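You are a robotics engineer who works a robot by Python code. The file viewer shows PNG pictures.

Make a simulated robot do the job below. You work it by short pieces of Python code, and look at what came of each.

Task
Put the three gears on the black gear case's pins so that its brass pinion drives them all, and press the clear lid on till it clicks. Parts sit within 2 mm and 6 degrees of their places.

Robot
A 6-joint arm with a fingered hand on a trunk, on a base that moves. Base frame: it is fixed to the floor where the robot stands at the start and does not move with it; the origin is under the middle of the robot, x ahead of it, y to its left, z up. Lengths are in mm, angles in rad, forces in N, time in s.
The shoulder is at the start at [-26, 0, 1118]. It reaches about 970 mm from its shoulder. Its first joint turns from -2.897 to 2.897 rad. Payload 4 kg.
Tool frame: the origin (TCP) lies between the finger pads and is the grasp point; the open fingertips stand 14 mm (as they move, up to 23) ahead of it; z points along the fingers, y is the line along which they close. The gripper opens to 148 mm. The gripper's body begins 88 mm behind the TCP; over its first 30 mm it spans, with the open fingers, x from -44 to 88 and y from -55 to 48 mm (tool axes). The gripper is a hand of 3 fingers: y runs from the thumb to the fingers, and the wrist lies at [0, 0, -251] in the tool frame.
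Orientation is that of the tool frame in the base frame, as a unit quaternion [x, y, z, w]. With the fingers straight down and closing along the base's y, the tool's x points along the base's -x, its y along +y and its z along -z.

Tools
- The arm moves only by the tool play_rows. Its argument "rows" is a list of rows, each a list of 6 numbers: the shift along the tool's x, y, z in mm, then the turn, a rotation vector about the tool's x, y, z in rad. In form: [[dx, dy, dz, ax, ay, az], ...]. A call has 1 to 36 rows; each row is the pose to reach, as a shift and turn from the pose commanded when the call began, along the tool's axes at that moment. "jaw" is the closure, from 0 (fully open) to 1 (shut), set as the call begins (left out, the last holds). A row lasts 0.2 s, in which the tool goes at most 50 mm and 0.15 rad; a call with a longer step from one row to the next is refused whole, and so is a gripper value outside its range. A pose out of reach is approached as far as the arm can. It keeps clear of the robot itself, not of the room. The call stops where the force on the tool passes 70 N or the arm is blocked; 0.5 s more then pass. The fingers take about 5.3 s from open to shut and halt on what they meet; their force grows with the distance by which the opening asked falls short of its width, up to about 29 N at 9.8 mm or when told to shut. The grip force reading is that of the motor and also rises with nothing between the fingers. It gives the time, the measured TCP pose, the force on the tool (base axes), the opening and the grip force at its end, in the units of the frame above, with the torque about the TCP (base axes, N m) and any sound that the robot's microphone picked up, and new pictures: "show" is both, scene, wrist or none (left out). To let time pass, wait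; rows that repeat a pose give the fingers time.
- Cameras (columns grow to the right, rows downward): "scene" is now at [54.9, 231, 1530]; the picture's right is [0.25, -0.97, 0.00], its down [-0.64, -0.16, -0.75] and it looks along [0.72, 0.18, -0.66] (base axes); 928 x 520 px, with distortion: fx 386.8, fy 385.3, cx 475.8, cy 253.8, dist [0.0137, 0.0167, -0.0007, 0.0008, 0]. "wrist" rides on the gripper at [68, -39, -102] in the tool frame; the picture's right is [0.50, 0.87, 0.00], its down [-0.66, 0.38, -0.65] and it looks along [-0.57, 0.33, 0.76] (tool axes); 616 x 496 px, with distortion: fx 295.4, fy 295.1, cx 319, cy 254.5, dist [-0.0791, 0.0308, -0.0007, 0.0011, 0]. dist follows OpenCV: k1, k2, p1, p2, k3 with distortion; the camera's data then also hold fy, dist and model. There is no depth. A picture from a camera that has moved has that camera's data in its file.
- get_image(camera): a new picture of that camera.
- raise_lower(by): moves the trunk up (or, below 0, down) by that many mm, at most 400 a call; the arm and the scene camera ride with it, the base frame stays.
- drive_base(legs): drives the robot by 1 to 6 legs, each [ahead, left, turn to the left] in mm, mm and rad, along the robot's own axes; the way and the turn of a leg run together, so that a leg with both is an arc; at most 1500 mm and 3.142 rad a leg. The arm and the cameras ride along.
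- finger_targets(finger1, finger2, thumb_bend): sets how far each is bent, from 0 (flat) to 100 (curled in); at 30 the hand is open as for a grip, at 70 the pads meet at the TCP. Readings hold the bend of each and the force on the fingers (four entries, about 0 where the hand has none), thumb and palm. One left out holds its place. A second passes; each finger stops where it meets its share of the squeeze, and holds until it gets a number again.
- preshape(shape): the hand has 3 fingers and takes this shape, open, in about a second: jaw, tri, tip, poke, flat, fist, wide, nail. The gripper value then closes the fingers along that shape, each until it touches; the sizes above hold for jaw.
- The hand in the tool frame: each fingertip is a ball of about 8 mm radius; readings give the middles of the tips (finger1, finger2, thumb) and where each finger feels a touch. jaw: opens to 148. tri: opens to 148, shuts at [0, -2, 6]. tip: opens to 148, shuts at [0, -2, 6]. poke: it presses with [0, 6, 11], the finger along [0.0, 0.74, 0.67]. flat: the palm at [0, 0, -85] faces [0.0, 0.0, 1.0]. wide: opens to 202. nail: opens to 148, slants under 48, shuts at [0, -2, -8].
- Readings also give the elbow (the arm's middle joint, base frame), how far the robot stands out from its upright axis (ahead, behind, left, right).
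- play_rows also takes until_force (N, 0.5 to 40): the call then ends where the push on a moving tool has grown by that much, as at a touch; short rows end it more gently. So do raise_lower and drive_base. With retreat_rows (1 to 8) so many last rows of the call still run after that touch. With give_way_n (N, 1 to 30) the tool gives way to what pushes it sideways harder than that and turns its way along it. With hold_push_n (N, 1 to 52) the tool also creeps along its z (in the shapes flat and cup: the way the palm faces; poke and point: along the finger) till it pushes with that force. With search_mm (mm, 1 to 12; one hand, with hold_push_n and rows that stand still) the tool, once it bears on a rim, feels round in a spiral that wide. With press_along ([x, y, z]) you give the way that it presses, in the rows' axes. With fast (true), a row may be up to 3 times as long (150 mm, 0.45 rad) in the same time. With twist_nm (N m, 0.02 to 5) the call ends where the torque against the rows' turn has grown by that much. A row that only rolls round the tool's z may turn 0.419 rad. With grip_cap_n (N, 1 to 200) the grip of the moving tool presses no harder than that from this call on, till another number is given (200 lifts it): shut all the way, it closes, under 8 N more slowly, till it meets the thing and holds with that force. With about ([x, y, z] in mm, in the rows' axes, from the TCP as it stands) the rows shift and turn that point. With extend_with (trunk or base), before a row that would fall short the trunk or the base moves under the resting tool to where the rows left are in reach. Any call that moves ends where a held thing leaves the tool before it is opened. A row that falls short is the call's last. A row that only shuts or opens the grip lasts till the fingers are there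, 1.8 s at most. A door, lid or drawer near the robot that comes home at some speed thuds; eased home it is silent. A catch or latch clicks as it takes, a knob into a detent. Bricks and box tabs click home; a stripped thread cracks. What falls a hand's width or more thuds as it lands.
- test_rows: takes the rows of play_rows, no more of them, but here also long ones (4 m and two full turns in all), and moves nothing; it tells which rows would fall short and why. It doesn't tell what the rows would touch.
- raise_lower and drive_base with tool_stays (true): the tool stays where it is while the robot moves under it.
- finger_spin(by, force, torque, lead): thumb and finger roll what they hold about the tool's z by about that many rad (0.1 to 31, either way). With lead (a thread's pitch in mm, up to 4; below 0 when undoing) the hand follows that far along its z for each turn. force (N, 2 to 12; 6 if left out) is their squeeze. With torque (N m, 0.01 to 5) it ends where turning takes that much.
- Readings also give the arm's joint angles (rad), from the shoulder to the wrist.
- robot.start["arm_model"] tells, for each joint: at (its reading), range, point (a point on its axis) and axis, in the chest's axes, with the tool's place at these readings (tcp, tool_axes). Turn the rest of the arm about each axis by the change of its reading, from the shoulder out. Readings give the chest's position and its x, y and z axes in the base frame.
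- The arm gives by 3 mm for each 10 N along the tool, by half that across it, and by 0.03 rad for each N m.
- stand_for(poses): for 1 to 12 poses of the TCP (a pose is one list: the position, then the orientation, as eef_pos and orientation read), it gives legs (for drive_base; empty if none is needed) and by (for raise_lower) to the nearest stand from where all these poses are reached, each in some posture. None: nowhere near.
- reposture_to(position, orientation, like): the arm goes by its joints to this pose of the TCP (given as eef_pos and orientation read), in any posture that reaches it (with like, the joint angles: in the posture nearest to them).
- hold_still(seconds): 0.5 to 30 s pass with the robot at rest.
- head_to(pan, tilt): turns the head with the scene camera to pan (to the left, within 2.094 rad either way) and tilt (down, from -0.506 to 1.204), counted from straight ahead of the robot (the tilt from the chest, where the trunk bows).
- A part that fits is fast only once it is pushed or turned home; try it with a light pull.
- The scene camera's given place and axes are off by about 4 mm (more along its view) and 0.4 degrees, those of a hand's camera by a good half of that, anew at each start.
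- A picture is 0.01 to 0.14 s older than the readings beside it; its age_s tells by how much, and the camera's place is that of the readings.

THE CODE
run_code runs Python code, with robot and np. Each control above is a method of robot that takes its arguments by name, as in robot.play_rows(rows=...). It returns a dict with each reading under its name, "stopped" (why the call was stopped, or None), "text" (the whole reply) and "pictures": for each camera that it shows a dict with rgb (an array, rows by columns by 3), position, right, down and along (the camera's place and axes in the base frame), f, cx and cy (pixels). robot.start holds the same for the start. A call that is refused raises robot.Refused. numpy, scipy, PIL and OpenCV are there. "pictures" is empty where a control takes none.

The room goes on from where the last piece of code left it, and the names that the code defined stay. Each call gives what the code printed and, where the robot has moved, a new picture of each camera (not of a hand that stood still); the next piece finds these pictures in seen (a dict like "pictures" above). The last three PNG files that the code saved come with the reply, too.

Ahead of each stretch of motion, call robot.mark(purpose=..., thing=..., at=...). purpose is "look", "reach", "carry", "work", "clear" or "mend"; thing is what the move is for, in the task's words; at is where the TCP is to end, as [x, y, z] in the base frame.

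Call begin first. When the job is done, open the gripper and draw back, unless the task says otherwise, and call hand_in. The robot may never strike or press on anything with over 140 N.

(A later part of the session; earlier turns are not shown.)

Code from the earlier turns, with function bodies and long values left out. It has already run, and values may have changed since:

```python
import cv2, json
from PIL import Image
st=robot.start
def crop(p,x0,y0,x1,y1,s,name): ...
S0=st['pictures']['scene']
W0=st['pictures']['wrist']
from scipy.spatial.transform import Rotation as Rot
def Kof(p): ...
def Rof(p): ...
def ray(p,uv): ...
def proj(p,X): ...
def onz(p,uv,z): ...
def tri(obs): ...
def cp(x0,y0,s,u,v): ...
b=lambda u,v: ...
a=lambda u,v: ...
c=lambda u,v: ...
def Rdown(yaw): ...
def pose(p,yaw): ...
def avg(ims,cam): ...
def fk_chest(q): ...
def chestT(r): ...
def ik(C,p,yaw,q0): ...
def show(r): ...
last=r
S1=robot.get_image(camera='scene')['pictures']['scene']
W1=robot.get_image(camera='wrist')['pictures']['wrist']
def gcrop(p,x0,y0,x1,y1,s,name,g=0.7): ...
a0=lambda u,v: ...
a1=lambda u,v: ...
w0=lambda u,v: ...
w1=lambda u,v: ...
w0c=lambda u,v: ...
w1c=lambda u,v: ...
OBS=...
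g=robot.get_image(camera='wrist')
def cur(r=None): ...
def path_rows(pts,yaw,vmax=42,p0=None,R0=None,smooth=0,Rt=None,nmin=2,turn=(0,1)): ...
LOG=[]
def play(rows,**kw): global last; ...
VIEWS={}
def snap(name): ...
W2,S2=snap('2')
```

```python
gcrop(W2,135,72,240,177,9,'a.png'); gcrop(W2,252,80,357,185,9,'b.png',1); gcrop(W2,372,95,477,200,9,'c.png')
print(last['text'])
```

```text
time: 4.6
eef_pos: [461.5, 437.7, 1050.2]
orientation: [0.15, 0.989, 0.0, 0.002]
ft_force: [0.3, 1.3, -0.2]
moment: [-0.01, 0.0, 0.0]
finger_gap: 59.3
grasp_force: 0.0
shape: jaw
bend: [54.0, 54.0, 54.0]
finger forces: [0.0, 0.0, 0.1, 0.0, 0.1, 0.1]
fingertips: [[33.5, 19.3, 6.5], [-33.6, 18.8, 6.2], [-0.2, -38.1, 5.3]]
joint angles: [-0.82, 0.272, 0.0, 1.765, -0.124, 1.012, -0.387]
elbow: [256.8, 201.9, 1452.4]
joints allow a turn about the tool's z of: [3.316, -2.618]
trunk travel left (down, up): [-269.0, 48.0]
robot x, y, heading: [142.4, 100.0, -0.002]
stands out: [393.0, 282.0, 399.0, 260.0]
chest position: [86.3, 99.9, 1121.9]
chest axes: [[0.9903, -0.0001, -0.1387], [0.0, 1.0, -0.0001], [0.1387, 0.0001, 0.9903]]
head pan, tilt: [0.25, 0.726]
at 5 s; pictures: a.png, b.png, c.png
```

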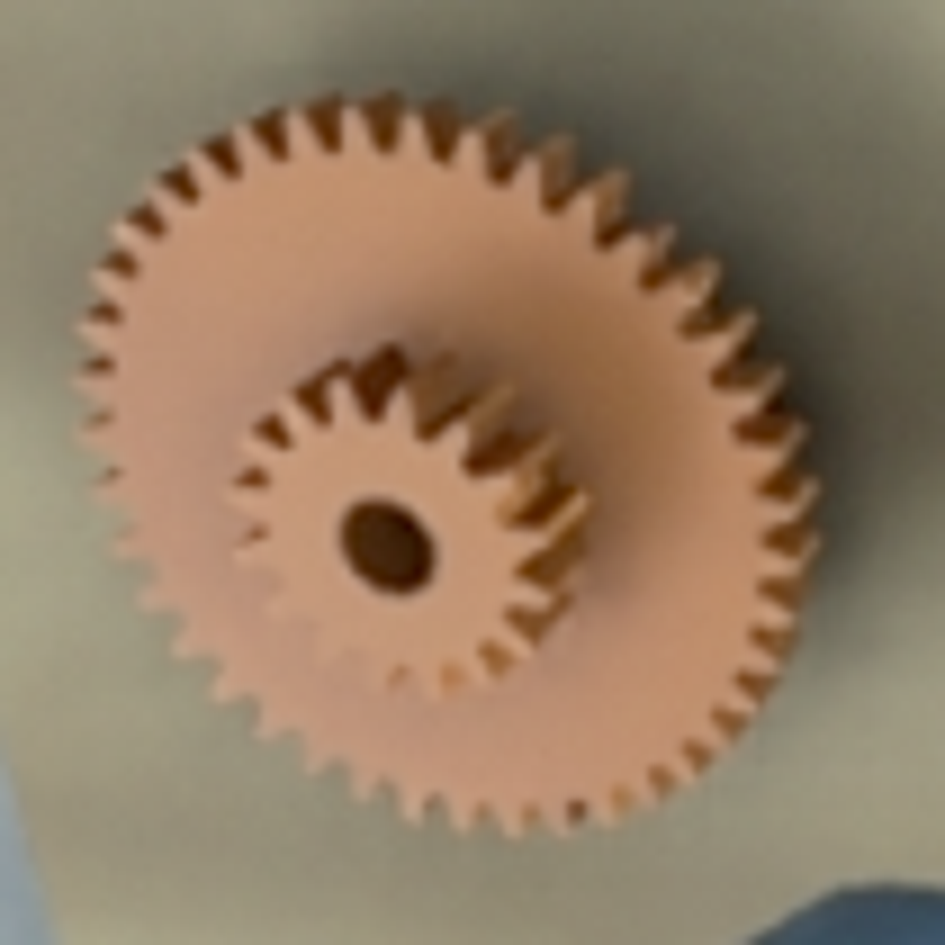

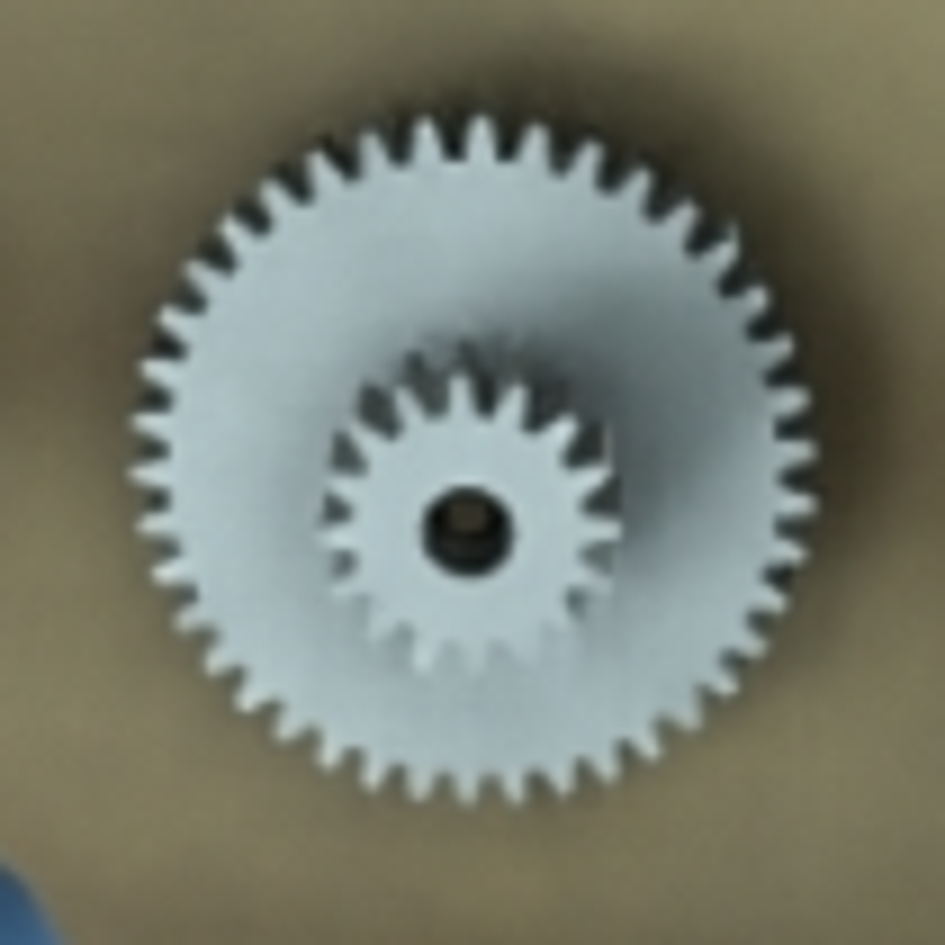

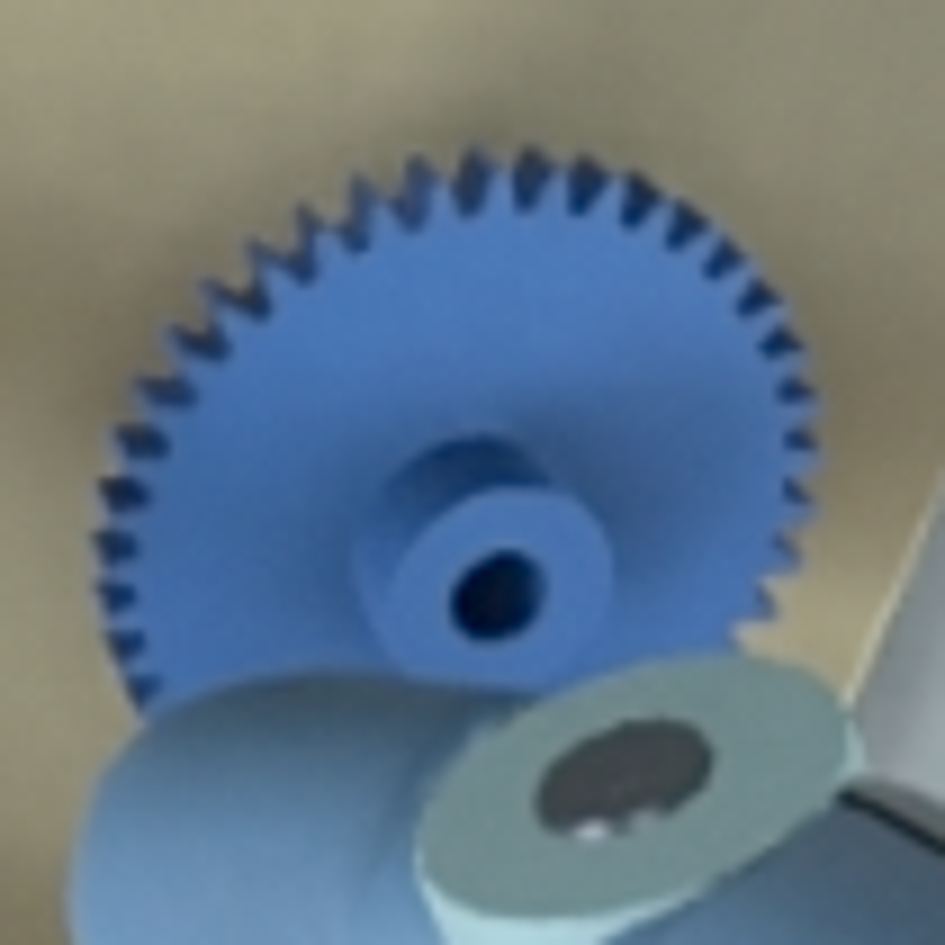

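```python
o2=lambda u,v:cp(135,72,9,u,v); wh2=lambda u,v:cp(252,80,9,u,v); b2=lambda u,v:cp(372,95,9,u,v)
print('orange',tri([(W1,w1(427,596)),(W2,o2(388,546))]),tri([(S1,a1(1032,315)),(W2,o2(388,546))]))
print('white',tri([(S1,a1(608,283)),(W2,wh2(467,531))]))
print('blue',tri([(S1,a1(186,189)),(W2,b2(497,595))]))
print('boardNR',tri([(W1,w1(297,62)),(W2,(96.5,27))]),tri([(S1,(535.5,466)),(W2,(96.5,27))]))
print('boardNL',tri([(S1,(361,444)),(W2,(509,74))]))
from scipy.ndimage import map_coordinates, gaussian_filter
from scipy.optimize import minimize
def samp(p,X,img=None):
    uv=proj(p,X); img=p['rgb'].astype(float).mean(2) if img is None else img
    return map_coordinates(img,[uv[:,1],uv[:,0]],order=1,mode='nearest')
def circ(pts):
    pts=np.array(pts)[:,:2]; A=np.c_[2*pts,np.ones(len(pts))]; s=np.linalg.lstsq(A,(pts**2).sum(1),rcond=None)[0]; R=np.sqrt(s[2]+s[0]**2+s[1]**2)
    return s[:2],R,np.std(np.linalg.norm(pts-s[:2],axis=1))
wt=[(482,115),(540,124),(596,143),(648,171),(767,292),(807,394),(817,505),(787,605),(735,692),(657,758),(568,795),(470,805),(369,789),(279,739),(207,670),(154,576),(131,473),(142,364),(189,264),(265,183),(369,131),(424,119)]
ws=[(459,374),(522,385),(574,419),(608,470),(621,530),(607,589),(424,672),(374,637),(337,593),(322,537),(329,479),(354,426),(402,390)]
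ot=[(78,328),(95,276),(115,232),(152,190),(192,155),(240,128),(293,110),(352,108),(412,115),(470,133),(533,158),(640,237),(725,338),(775,445),(620,822),(566,832),(513,836),(462,831),(411,820),(359,798),(308,771),(261,738),(216,698),(175,654),(141,603),(114,548),(95,494),(80,437),(76,381)]
bt=[(818,411),(818,465),(813,518),(800,571),(775,622),(810,360),(791,314),(765,273),(655,196),(609,177),(557,169),(500,168),(443,178),(385,195),(330,221),(277,254),(230,297),(188,346),(155,398)]
for n,f,t,zs in [('white',wh2,wt,(925,930)),('wsmall',wh2,ws,(936,942)),('orange',o2,ot,(930,940)),('blue',b2,bt,(930,940,950))]:
    for z in zs: print(n,z,circ([onz(W2,f(*q),z) for q in t]))
for z in (936,942,950,958): print(z,onz(W2,wh2(467,531),z),onz(W2,o2(388,546),z),onz(W2,b2(497,595),z))
th=np.linspace(0,2*np.pi,720,endpoint=False)
for n,f,t,z in [('white',wh2,wt,928),('wsmall',wh2,ws,940),('orange',o2,ot,938),('blue',b2,bt,945)]:
    c_,R_,_=circ([onz(W2,f(*q),z) for q in t])
    v=samp(W2,np.c_[c_[0]+(R_-1.5)*np.cos(th),c_[1]+(R_-1.5)*np.sin(th),0*th+z]); F=np.abs(np.fft.rfft(v)); F[:8]=0; k=np.argsort(-F)[:3]; print(n,k,F[k])
```

```text
orange (array([463.264, 344.689, 963.349]), [0.47, 0.47]) (array([451.323, 355.806, 991.861]), [0.54, 0.54])
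white (array([ 428.041,  423.729, 1020.398]), [2.01, 2.01])
blue (array([461.358, 527.343, 928.133]), [4.3, 4.3])
boardNR (array([420.752, 288.857, 933.815]), [0.58, 0.58]) (array([416.064, 302.149, 955.735]), [0.4, 0.4])
boardNL (array([389.68 , 555.229, 928.084]), [3.79, 3.79])
white 925 (array([460.041, 424.841]), np.float64(28.886425765689705), np.float64(0.09198185834482836))
white 930 (array([458.347, 424.728]), np.float64(28.25128008042607), np.float64(0.08995939004350079))
wsmall 936 (array([459.838, 425.005]), np.float64(12.252715625100508), np.float64(0.15576386813316373))
wsmall 942 (array([457.708, 424.858]), np.float64(11.91299153198024), np.float64(0.15144509175238))
orange 930 (array([472.317, 336.006]), np.float64(29.31287687240026), np.float64(0.1530653041476981))
orange 940 (array([468.301, 339.769]), np.float64(27.994851833172234), np.float64(0.14618287140724368))
blue 930 (array([453.385, 517.516]), np.float64(30.896714116358755), np.float64(0.1562177291854846))
blue 940 (array([450.22 , 513.118]), np.float64(29.507473373714305), np.float64(0.1491935507149351))
blue 950 (array([447.056, 508.72 ]), np.float64(28.118232631060067), np.float64(0.14216937224437642))
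936 [459.904 424.726 936.   ] [474.305 333.773 936.   ] [455.152 520.308 936.   ]
942 [457.772 424.586 942.   ] [471.774 336.155 942.   ] [453.152 517.519 942.   ]
950 [454.929 424.401 950.   ] [468.398 339.332 950.   ] [450.484 513.8   950.   ]
958 [452.086 424.215 958.   ] [465.023 342.508 958.   ] [447.817 510.08  958.   ]
white [40 41 39] [19971.955  3087.248  2848.929]
wsmall [16 15 17] [14447.148  7955.735  3816.823]
orange [40 39 41] [10769.528  4681.635  2640.779]
blue [40 39  8] [5083.778 4468.93  1901.895]
at 5 s; pictures: none, as the robot has not moved
```

```python
def overlay(p,box,s,name,curves=(),pts=(),g=0.8):
    x0,y0,x1,y1=box
    im=np.array(Image.fromarray((255*(p['rgb'][y0:y1,x0:x1]/255.)**g).astype(np.uint8)).resize(((x1-x0)*s,(y1-y0)*s),Image.BICUBIC))
    tr=lambda uv:((uv-[x0,y0]+.5)*s-.5)
    for cv_ in curves: cv2.polylines(im,[np.round(tr(proj(p,cv_))*16).astype(np.int32)],False,(255,0,0),1,cv2.LINE_AA,4)
    for q in pts:
        u=tr(proj(p,q))[0]; cv2.drawMarker(im,tuple(int(round(x)) for x in u),(255,255,0),cv2.MARKER_CROSS,12,1)
    Image.fromarray(im).save(name)
def ballsil(p,C,R):
    d=C-p['position'];L=np.linalg.norm(d);d/=L;e=np.cross(d,[0,0,1.]);e/=np.linalg.norm(e);f=np.cross(d,e);t=np.linspace(0,2*np.pi,50)
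    return C+R*L/np.sqrt(L*L-R*R)*(np.outer(np.cos(t),e)+np.outer(np.sin(t),f))
def tips(r):
    p,R=cur(r); return p+R.apply(r['fingertips'])
T=tips(last)
overlay(W2,(190,150,470,340),4,'a.png',[ballsil(W2,t,8) for t in T],list(T))
overlay(S2,(370,330,520,450),7,'b.png',[ballsil(S2,t,8) for t in T],list(T))
T=tips(st)
overlay(S0,(650,240,900,420),4,'c.png',[ballsil(S0,t,8) for t in T],list(T))
```

```text
at 5 s; pictures: a.png, b.png, c.png
```

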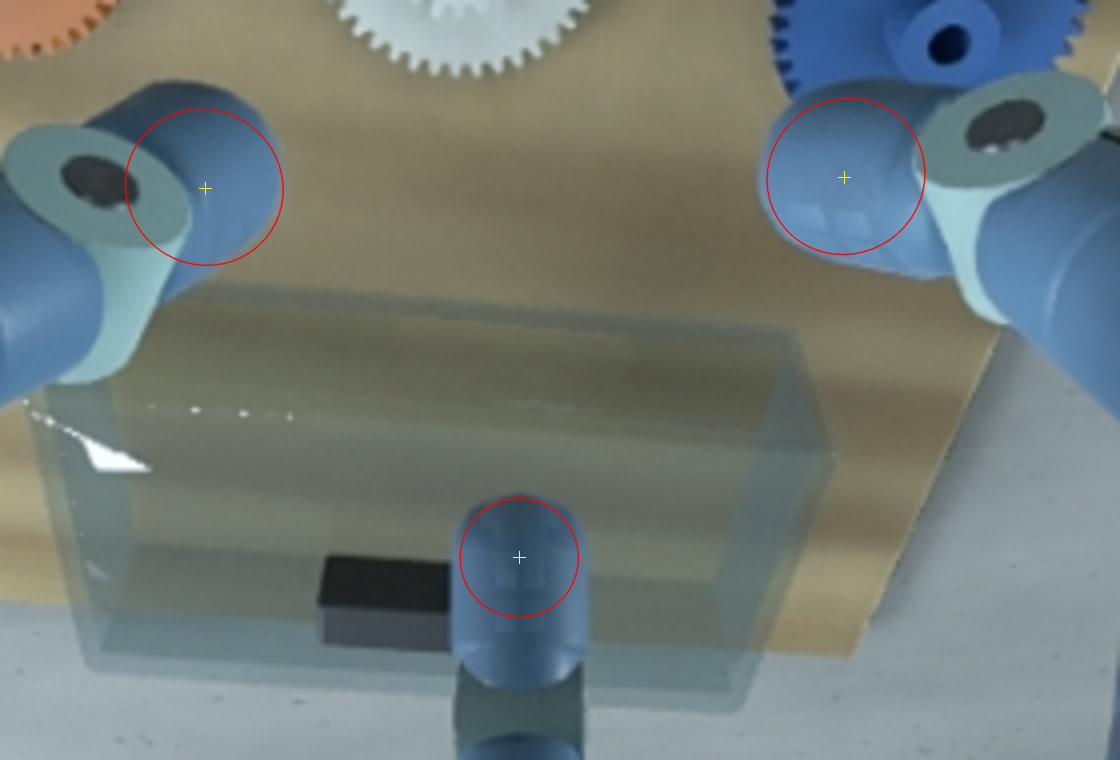

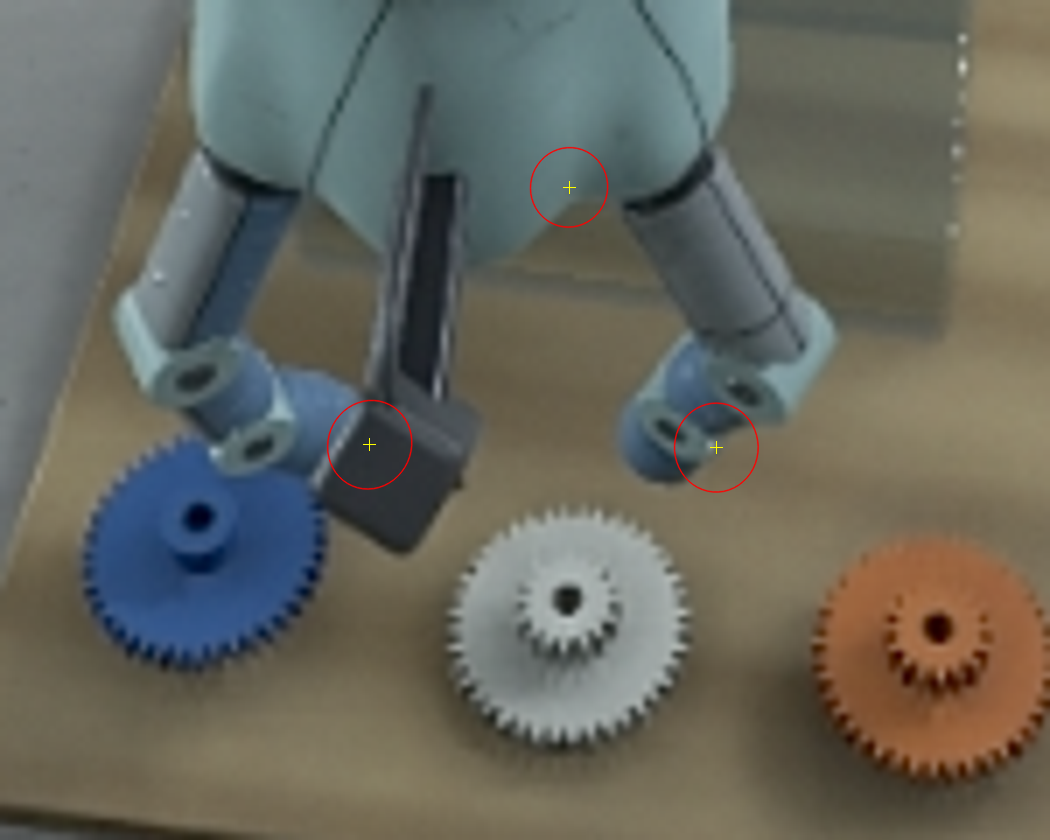

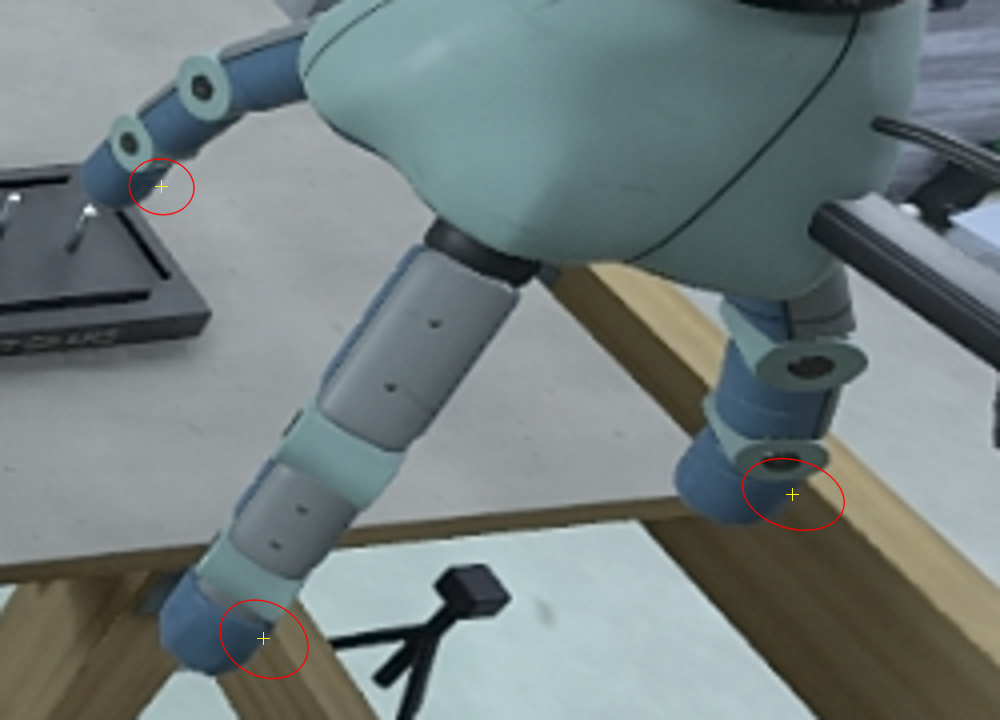

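```python
robot.mark(purpose='reach',thing='white gear',at=[452.8,424.3,990])
r=play(path_rows([[452.8,424.3,990]],-0.3,vmax=25,p0=[460,438,1050],R0=Rdown(-0.3)))
W3,S3=snap('3')
gcrop(W3,250,130,390,270,7,'b.png',1)
```

```text
{'stopped': None, 'time': 5.7, 'eef_pos': [454.3, 425.8, 992.5], 'orientation': [0.151, 0.989, 0.001, 0.003], 'ft_force': [-0.1, 0.5, 4.1], 'moment': [0.03, -0.1, 0.03], 'finger_gap': 59.0, 'grasp_force': 0.1, 'bend': [54.0, 55.0, 54.0], 'finger forces': [0.1, 3.6, 0.0, 0.0, 0.0, 0.1], 'fingertips': [[33.5, 19.3, 6.5], [-30.1, 17.5, 5.2], [-0.2, -38.1, 5.3]]}
['touch: [-, [-35.1, 15.8, 12.9], -]', "joints allow a turn about the tool's z of: [3.316, -2.618]"]
cam [ 375.8  404.2 1094.4] [-0.22   0.976  0.002] [0.736 0.164 0.656] [ 0.64   0.146 -0.754]
at 6 s; pictures: scene, wrist, b.png
```

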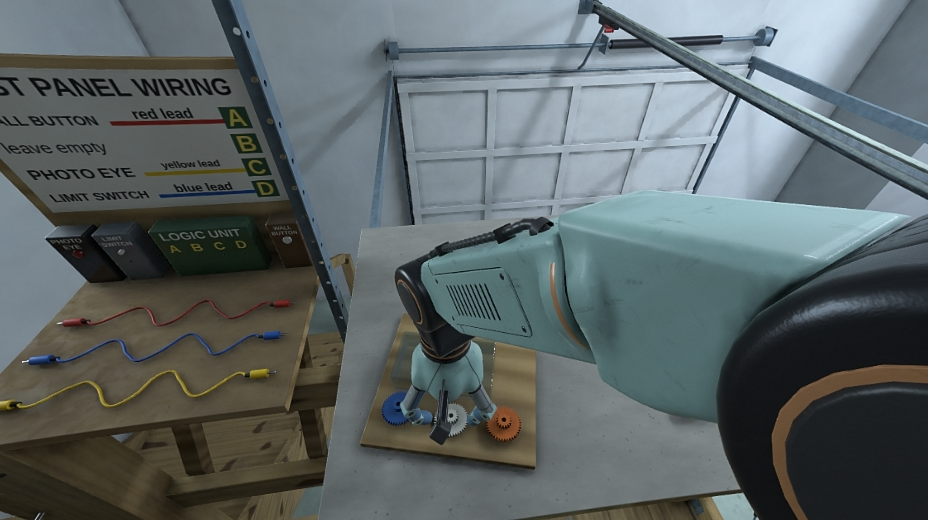

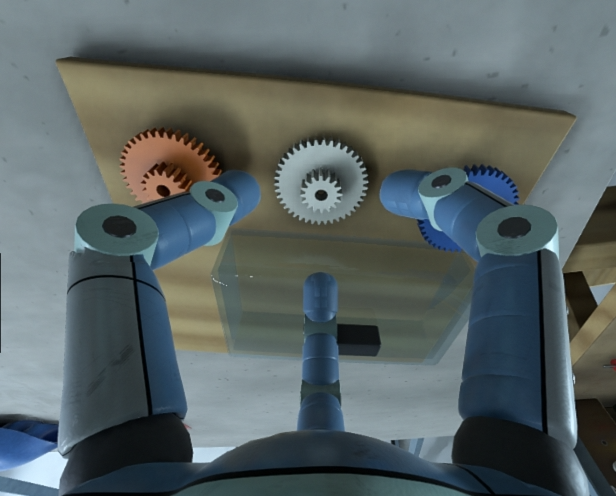

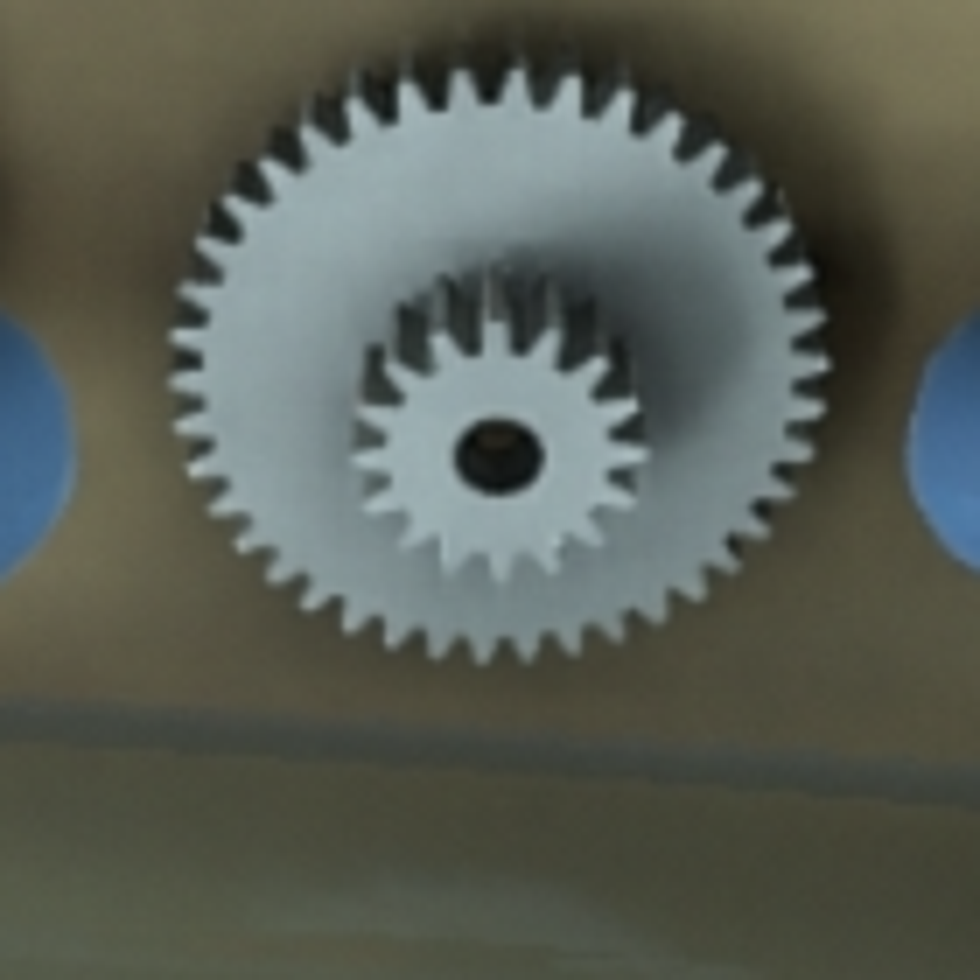

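```python
gcrop(S2,350,300,550,475,5,'a.png'); gcrop(S3,350,300,550,475,5,'b.png'); gcrop(W3,190,200,490,380,4,'c.png')
print(last['text'])
print('boardNR',tri([(W1,w1(297,62)),(W2,(96.5,27)),(W3,(56,60))]))
print('white',tri([(W2,wh2(467,531)),(W3,cp(250,130,7,499,456))]))
l2=lambda u,v:cp(190,150,4,u,v)
print('lid before',onz(W2,l2(795,330),935),onz(W2,l2(835,447),980),onz(W2,l2(742,712),980),onz(W2,l2(86,670),980))
```

```text
time: 5.7
eef_pos: [454.3, 425.8, 992.5]
orientation: [0.151, 0.989, 0.001, 0.003]
ft_force: [-0.1, 0.5, 4.1]
moment: [0.03, -0.1, 0.03]
finger_gap: 59.0
grasp_force: 0.1
shape: jaw
bend: [54.0, 55.0, 54.0]
finger forces: [0.1, 3.6, 0.0, 0.0, 0.0, 0.1]
fingertips: [[33.5, 19.3, 6.5], [-30.1, 17.5, 5.2], [-0.2, -38.1, 5.3]]
touch: [-, [-35.1, 15.8, 12.9], -]
joint angles: [-0.798, 0.316, 0.0, 1.888, -0.136, 0.84, -0.386]
elbow: [268.2, 209.5, 1445.0]
joints allow a turn about the tool's z of: [3.316, -2.618]
trunk travel left (down, up): [-269.0, 48.0]
robot x, y, heading: [142.4, 100.0, -0.002]
stands out: [385.0, 282.0, 385.0, 260.0]
chest position: [86.2, 99.7, 1122.0]
chest axes: [[0.9904, 0.0, -0.1385], [0.0, 1.0, 0.0001], [0.1385, -0.0001, 0.9904]]
head pan, tilt: [0.25, 0.726]
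boardNR (array([420.45 , 288.411, 934.642]), [0.88, 0.84, 0.96])
white (array([455.473, 423.982, 949.241]), [0.51, 0.51])
lid before [527.155 516.785 935.   ] [522.734 515.152 980.   ] [611.544 527.811 980.   ] [631.298 367.891 980.   ]
at 6 s; pictures: a.png, b.png, c.png
```

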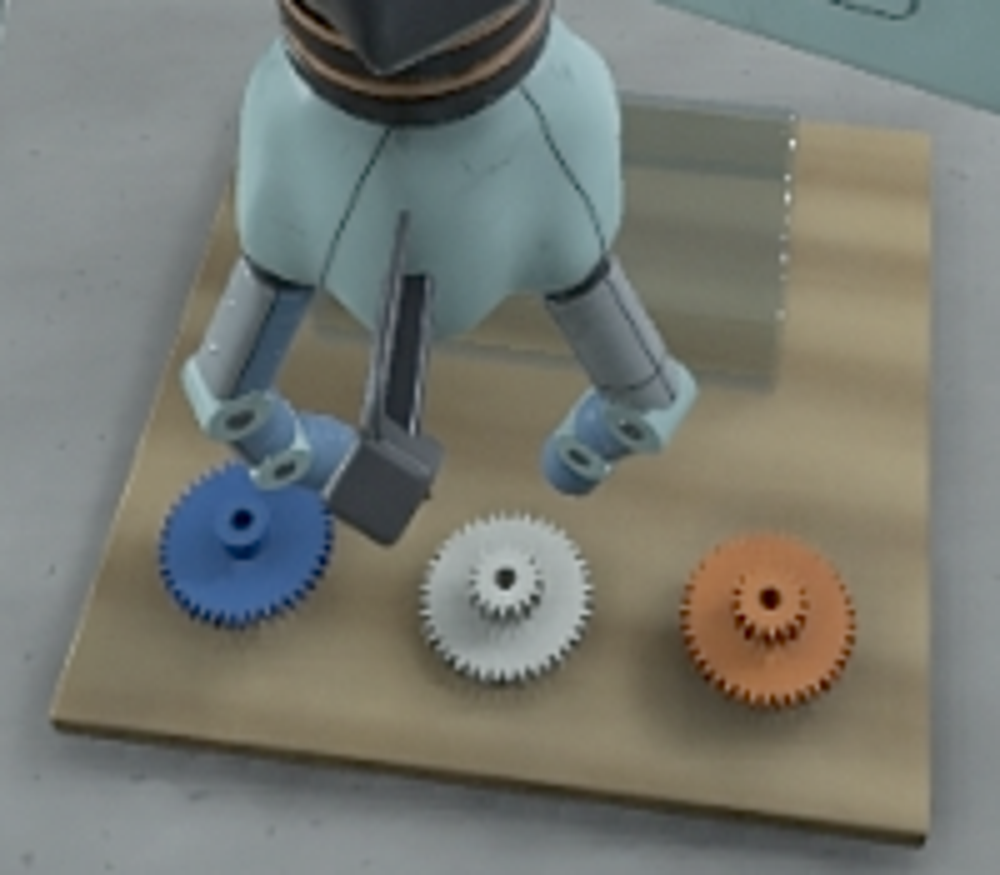

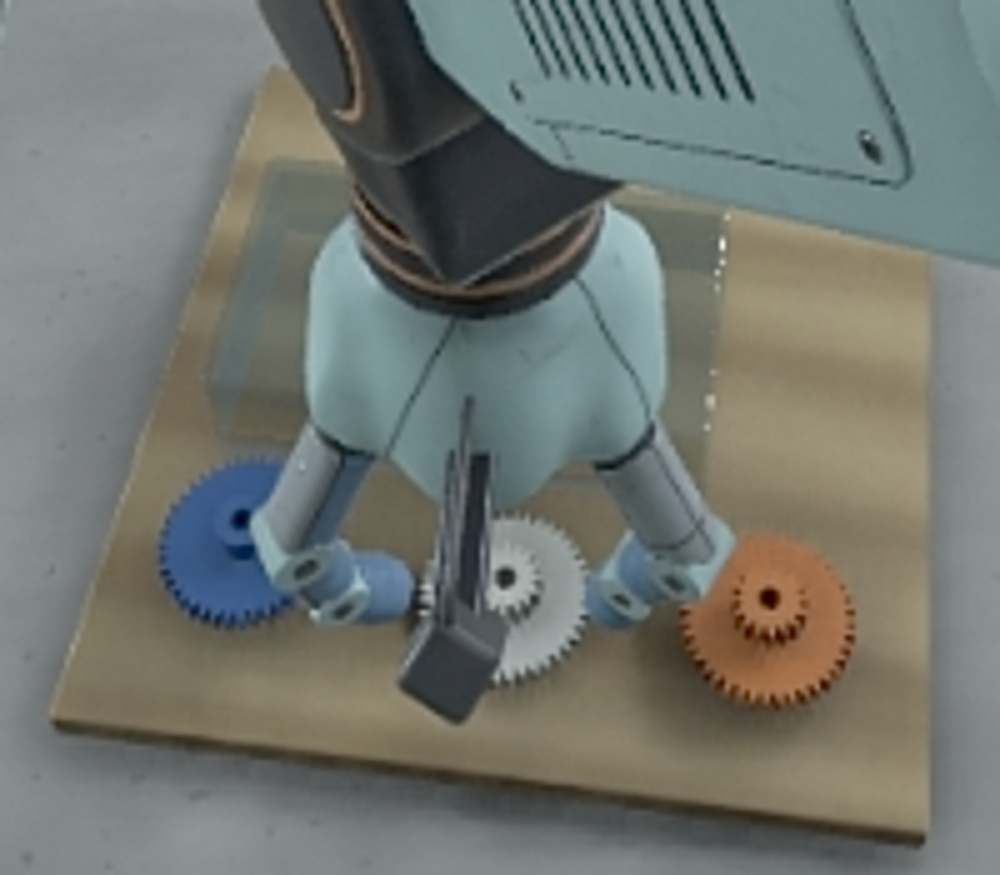

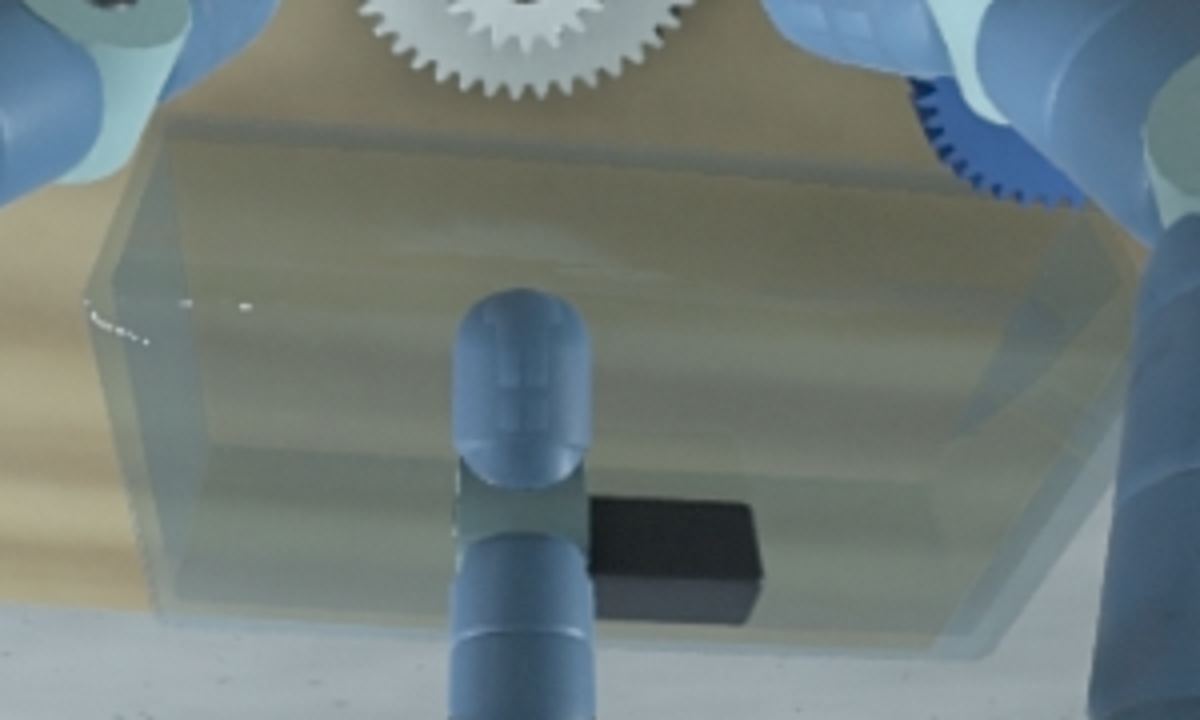

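```python
l3=lambda u,v:cp(190,200,4,u,v); wh3=lambda u,v:cp(250,130,7,u,v)
for zb in (930,935):
    print(zb,'bottom',onz(W3,l3(163,116),zb),onz(W3,l3(940,168),zb))
for zt in (976,980):
    print(zt,'top',onz(W3,l3(85,300),zt),onz(W3,l3(160,626),zt),onz(W3,l3(985,660),zt))
wt3=[(463,68),(519,68),(575,75),(629,90),(679,113),(723,144),(760,180),(790,222),(812,267),(825,314),(830,362),(825,409),(814,454),(796,497),(770,537),(739,571),(704,602),(665,626),(622,644),(575,658),(529,665),(482,665),(434,659),(389,648),(344,631),(303,608),(268,580),(237,549),(210,511),(188,471),(175,427),(169,382),(170,334),(179,286),(196,240),(224,198),(260,158),(303,124),(351,97),(405,78)]
ws3=[(496,319),(555,329),(607,358),(638,403),(647,455),(634,507),(603,547),(555,574),(502,583),(447,576),(399,550),(366,510),(353,460),(358,408),(388,362),(437,331)]
for z in (938,940,942,944,946):
    print(z,circ([onz(W3,wh3(*q),z) for q in wt3]),circ([onz(W2,wh2(*q),z) for q in wt]))
for z in (948,950,952,954,956):
    print(z,circ([onz(W3,wh3(*q),z) for q in ws3]),circ([onz(W2,wh2(*q),z) for q in ws]))
# finger knuckle geometry, from the two cameras / finger plane
p,R=cur(LOG[0])
def infinger(uv,ang,off):
    o,d=ray(W2,uv); o=R.inv().apply(o-p); d=R.inv().apply(d); e=np.array([np.cos(ang),np.sin(ang),0]); n=np.array([-e[1],e[0],0]); n*=np.sign(n@o)
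    X=o+d*(off-n@o)/(n@d); return X@e,X[2]
for uv in [(441,180),(513,226)]: print(infinger(uv,np.pi/6,9))
for uv in [(215,195),(119,225)]: print(infinger(uv,-np.pi/2,9))
```

```text
930 bottom [505.5   371.028 930.   ] [486.815 507.207 930.   ]
935 bottom [501.555 372.037 935.   ] [483.439 504.074 935.   ]
976 top [504.608 370.109 976.   ] [593.574 382.279 976.   ] [571.586 545.916 976.   ]
980 top [500.257 371.26  980.   ] [586.216 383.019 980.   ] [564.971 541.129 980.   ]
938 (array([456.309, 423.738]), np.float64(27.64143713418882), np.float64(0.08958053222565553)) (array([455.637, 424.547]), np.float64(27.235046984014136), np.float64(0.08672344076136268))
940 (array([455.28 , 423.488]), np.float64(27.2879660710941), np.float64(0.08843500112302237)) (array([454.959, 424.502]), np.float64(26.980988709901148), np.float64(0.0859144534408238))
942 (array([454.25 , 423.239]), np.float64(26.934495007989497), np.float64(0.08728947002038907)) (array([454.281, 424.457]), np.float64(26.726930435795634), np.float64(0.08510546612028858))
944 (array([453.221, 422.989]), np.float64(26.581023944896508), np.float64(0.08614393891775189)) (array([453.604, 424.411]), np.float64(26.47287216169396), np.float64(0.08429647879975688))
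946 (array([452.191, 422.739]), np.float64(26.227552881800626), np.float64(0.08499840781512284)) (array([452.926, 424.366]), np.float64(26.21881388758903), np.float64(0.08348749147922209))
948 (array([456.542, 423.768]), np.float64(11.952333242950917), np.float64(0.08751038072143723)) (array([455.577, 424.711]), np.float64(11.573267438860006), np.float64(0.14712631537158238))
950 (array([455.439, 423.5  ]), np.float64(11.789050001917216), np.float64(0.08631488371703214)) (array([454.867, 424.662]), np.float64(11.460026074482089), np.float64(0.14568672324465887))
952 (array([454.336, 423.233]), np.float64(11.625766760912674), np.float64(0.08511938671263748)) (array([454.157, 424.613]), np.float64(11.346784710118479), np.float64(0.14424713111771206))
954 (array([453.233, 422.966]), np.float64(11.462483519880134), np.float64(0.0839238897082307)) (array([453.447, 424.564]), np.float64(11.233543345759244), np.float64(0.14280753899075788))
956 (array([452.13 , 422.698]), np.float64(11.299200278851872), np.float64(0.08272839270383052)) (array([452.737, 424.515]), np.float64(11.120301981380965), np.float64(0.1413679468638674))
(np.float64(52.855336193499504), np.float64(-10.288508519841912))
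(np.float64(60.93761959969261), np.float64(-43.127033752121946))
(np.float64(46.43376749981204), np.float64(-14.854982536146125))
(np.float64(63.190283627862456), np.float64(-44.1163118986305))
at 6 s; pictures: none, as the robot has not moved
```

```python
def rows_from(poses,p0,R0):
    return [np.r_[R0.inv().apply(np.array(p,float)-p0),(R0.inv()*(Rdown(y) if np.isscalar(y) else y)).as_rotvec()].tolist() for p,y in poses]
G=np.array([452.3,423.2])
ys=np.linspace(-0.3,0.66,9); zs=[997,999,999,998,997,995,992,987,980]
poses=[([454.3+(G[0]-454.3)*i/8,424.3+(G[1]-424.3)*i/8,z],y) for i,(y,z) in enumerate(zip(ys,zs))]+[([*G,975],0.66)]
robot.mark(purpose='reach',thing='white gear',at=[452.3,423.2,961])
r=play(rows_from(poses,np.array([454.3,424.3,990.2]),Rdown(-0.3)),jaw=0.79)
W4,S4=snap('4')
gcrop(W4,250,150,390,290,7,'b.png',1)
```

```text
{'stopped': None, 'time': 8.2, 'eef_pos': [451.5, 423.8, 976.8], 'orientation': [-0.322, 0.947, 0.001, -0.001], 'ft_force': [0.4, -0.2, -0.5], 'moment': [-0.02, -0.02, 0.0], 'finger_gap': 30.9, 'grasp_force': 0.2, 'bend': [62.0, 62.0, 61.0], 'finger forces': [0.1, 0.0, 0.1, 0.0, 0.0, 0.0], 'fingertips': [[20.4, 12.1, 6.3], [-20.3, 12.8, 5.4], [0.0, -23.8, 6.6]]}
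["joints allow a turn about the tool's z of: [4.363, -1.571]"]
cam [ 419.9  349.5 1077.8] [-0.924  0.382  0.   ] [0.289 0.699 0.654] [ 0.249  0.605 -0.756]
at 8 s; pictures: scene, wrist, b.png
```

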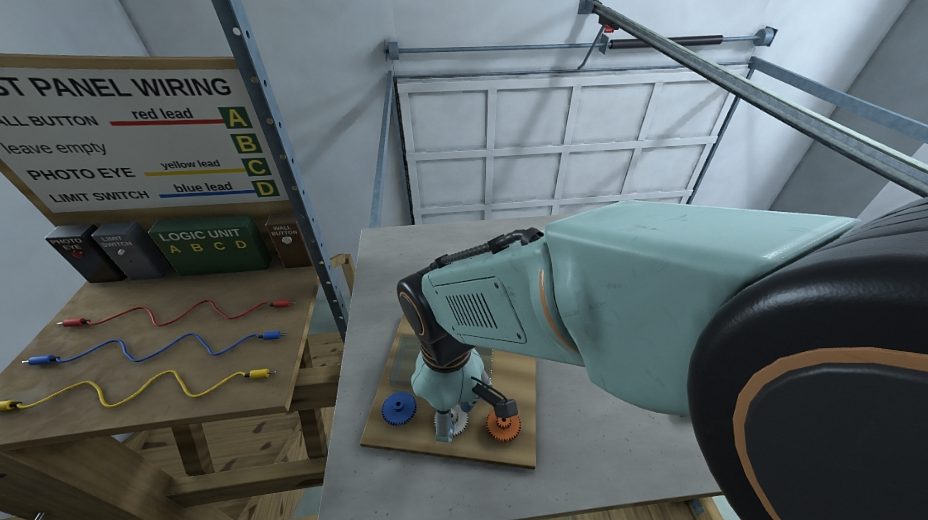

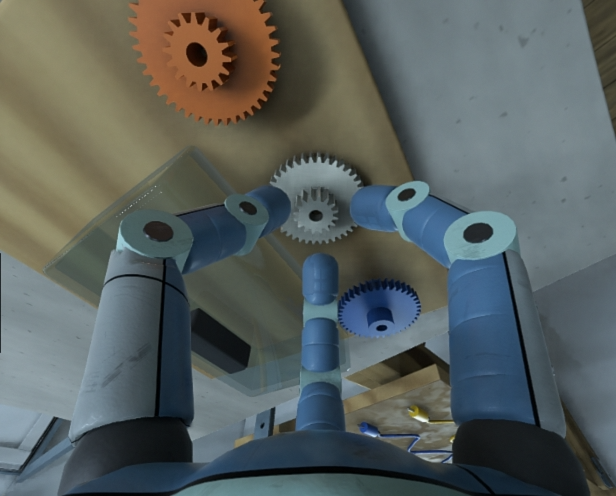

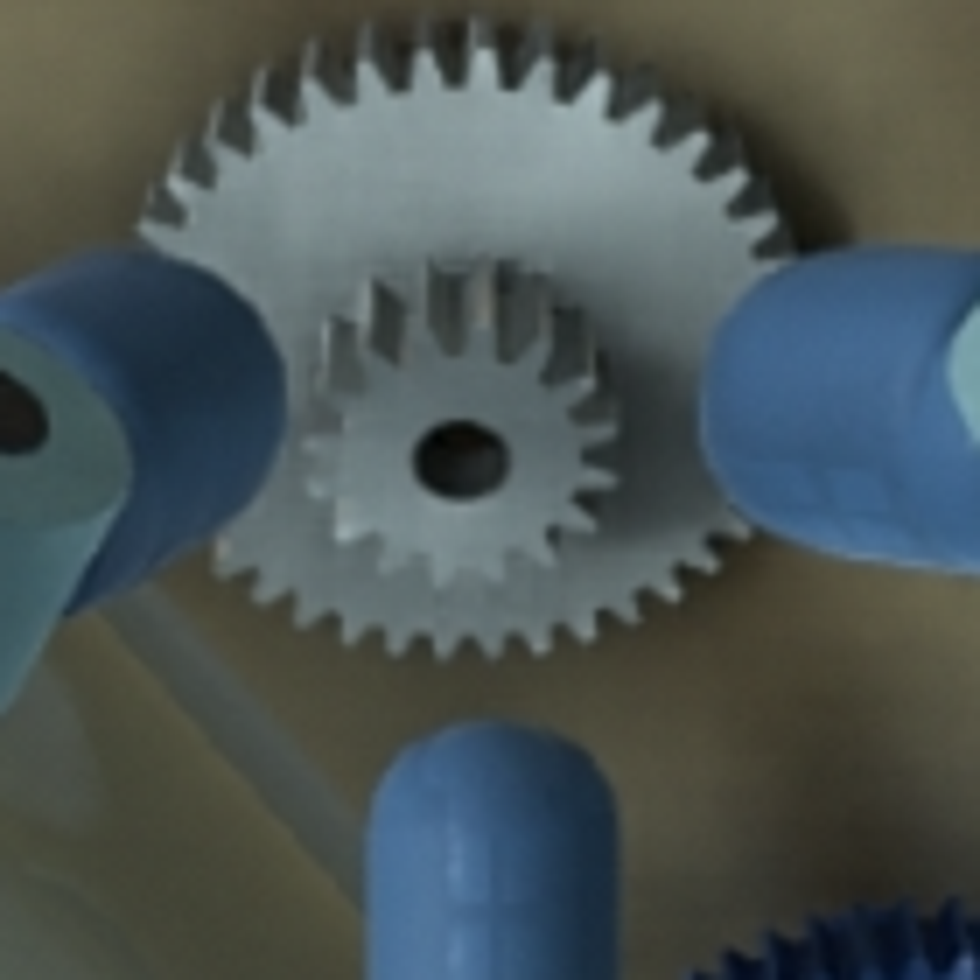

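```python
wh4=lambda u,v:cp(250,150,7,u,v)
wt4=[(140,228),(172,182),(212,142),(258,104),(309,77),(366,59),(424,49),(484,48),(545,58),(603,74),(656,102),(704,133),(743,173),(772,217),(750,535),(715,570),(677,598),(637,621),(591,640),(543,654),(494,659),(443,659),(395,656),(346,645),(300,626),(256,603),(219,572)]
for z in (944,946,948): print(z,circ([onz(W4,wh4(*q),z) for q in wt4]))
print(tri([(W3,wh3(499,456)),(W4,wh4(461,459))]),tri([(W2,wh2(467,531)),(W3,wh3(499,456)),(W4,wh4(461,459))]))
print('orange',tri([(W2,o2(388,546)),(W4,(196.3,53.5))]),'blue',tri([(W2,b2(497,595)),(W4,(381.5,327))]))
gcrop(W4,120,0,290,135,6,'a.png'); gcrop(W4,330,265,435,350,10,'c.png')
```

```text
944 (array([452.549, 423.969]), np.float64(26.282181507223356), np.float64(0.10981604948022294))
946 (array([452.061, 422.856]), np.float64(25.88932378663601), np.float64(0.10817455397230138))
948 (array([451.573, 421.743]), np.float64(25.496466066048534), np.float64(0.10653305846436267))
(array([451.969, 422.624, 956.05 ]), [0.04, 0.04]) (array([452.881, 423.603, 954.41 ]), [0.83, 0.74, 0.5])
orange (array([462.583, 344.23 , 962.364]), [0.56, 0.56]) blue (array([442.71 , 503.673, 971.406]), [0.61, 0.61])
at 8 s; pictures: a.png, c.png
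```

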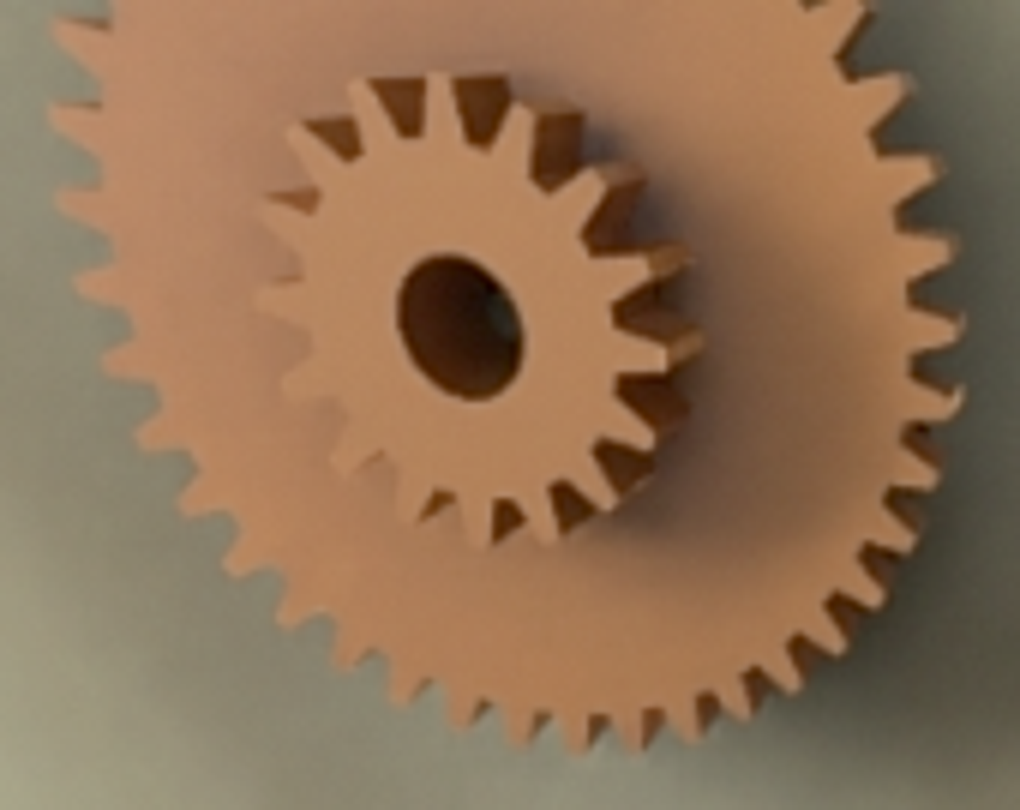

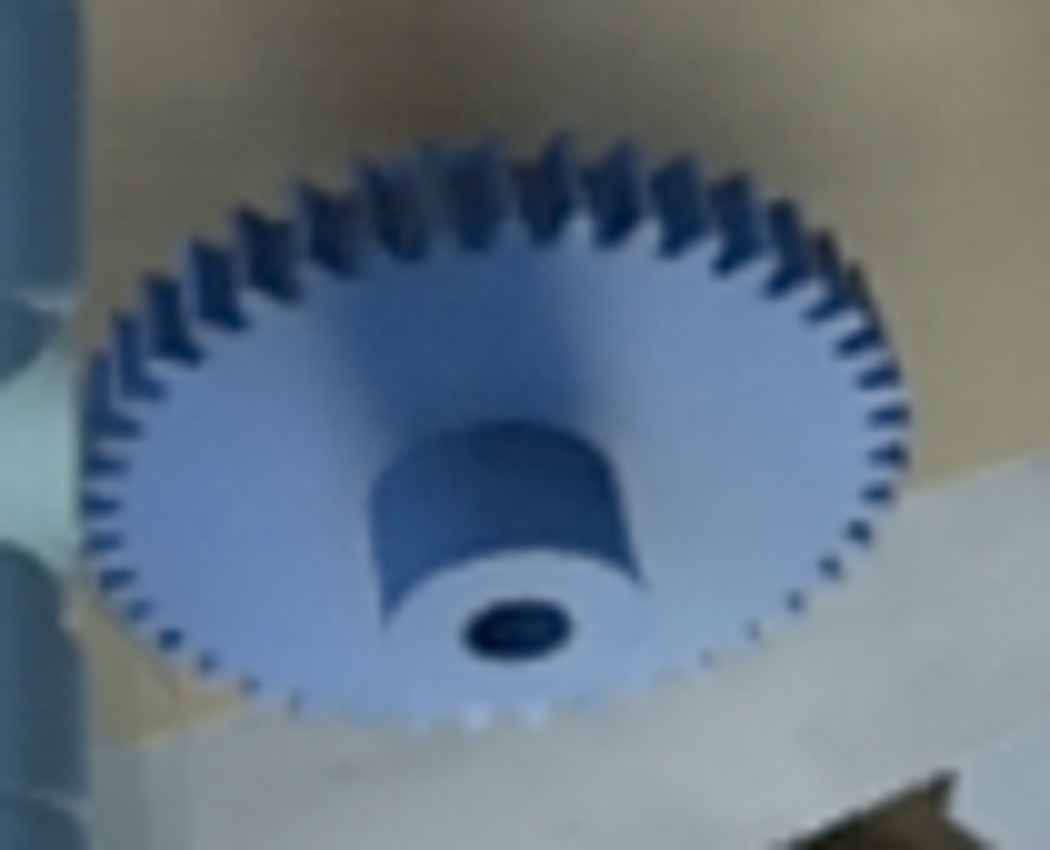

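```python
def rel(ds,dyaw=None):
    p,R=cur(); ds=np.array(ds,float)
    yaw=(R*Rot.from_quat([0,1,0,0]).inv()).as_euler('zyx')[0]; R=Rdown(yaw)
    dy=np.zeros(len(ds)) if dyaw is None else np.array(dyaw,float)
    return np.c_[R.inv().apply(ds),np.zeros((len(ds),2)),-dy].tolist()
robot.mark(purpose='reach',thing='white gear',at=[452.3,423.6,959])
r=play(rel([[0.7,-0.2,-z] for z in (5,9,12,14,15.5,16.5,17.5,18.5,19.5,20.5)]),until_force=2.0)
W5,S5=snap('5')
gcrop(W5,240,165,400,305,7,'b.png',1)
```

```text
{'stopped': "stopped in row 9: the force on the tool changed by as much as was asked; the commanded pose now lies on the row's line, as far along as the tool got", 'time': 10.4, 'eef_pos': [452.7, 424.3, 959.5], 'orientation': [-0.321, 0.947, 0.0, 0.0], 'ft_force': [0.0, -0.5, 0.0], 'moment': [-0.02, 0.02, 0.02], 'finger_gap': 32.0, 'grasp_force': 0.1, 'bend': [62.0, 62.0, 61.0], 'finger forces': [0.0, 0.2, 0.0, 0.1, 0.1, 0.0], 'fingertips': [[20.7, 12.2, 5.4], [-20.3, 12.8, 5.4], [0.0, -23.8, 6.6]]}
["joints allow a turn about the tool's z of: [4.363, -1.571]", "stopped in row 9: the force on the tool changed by as much as was asked; the commanded pose now lies on the row's line, as far along as the tool got"]
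cam [ 422.5  348.8 1060.2] [-0.924  0.382  0.001] [0.289 0.698 0.655] [ 0.25   0.606 -0.756]
at 10 s; pictures: scene, wrist, b.png
```

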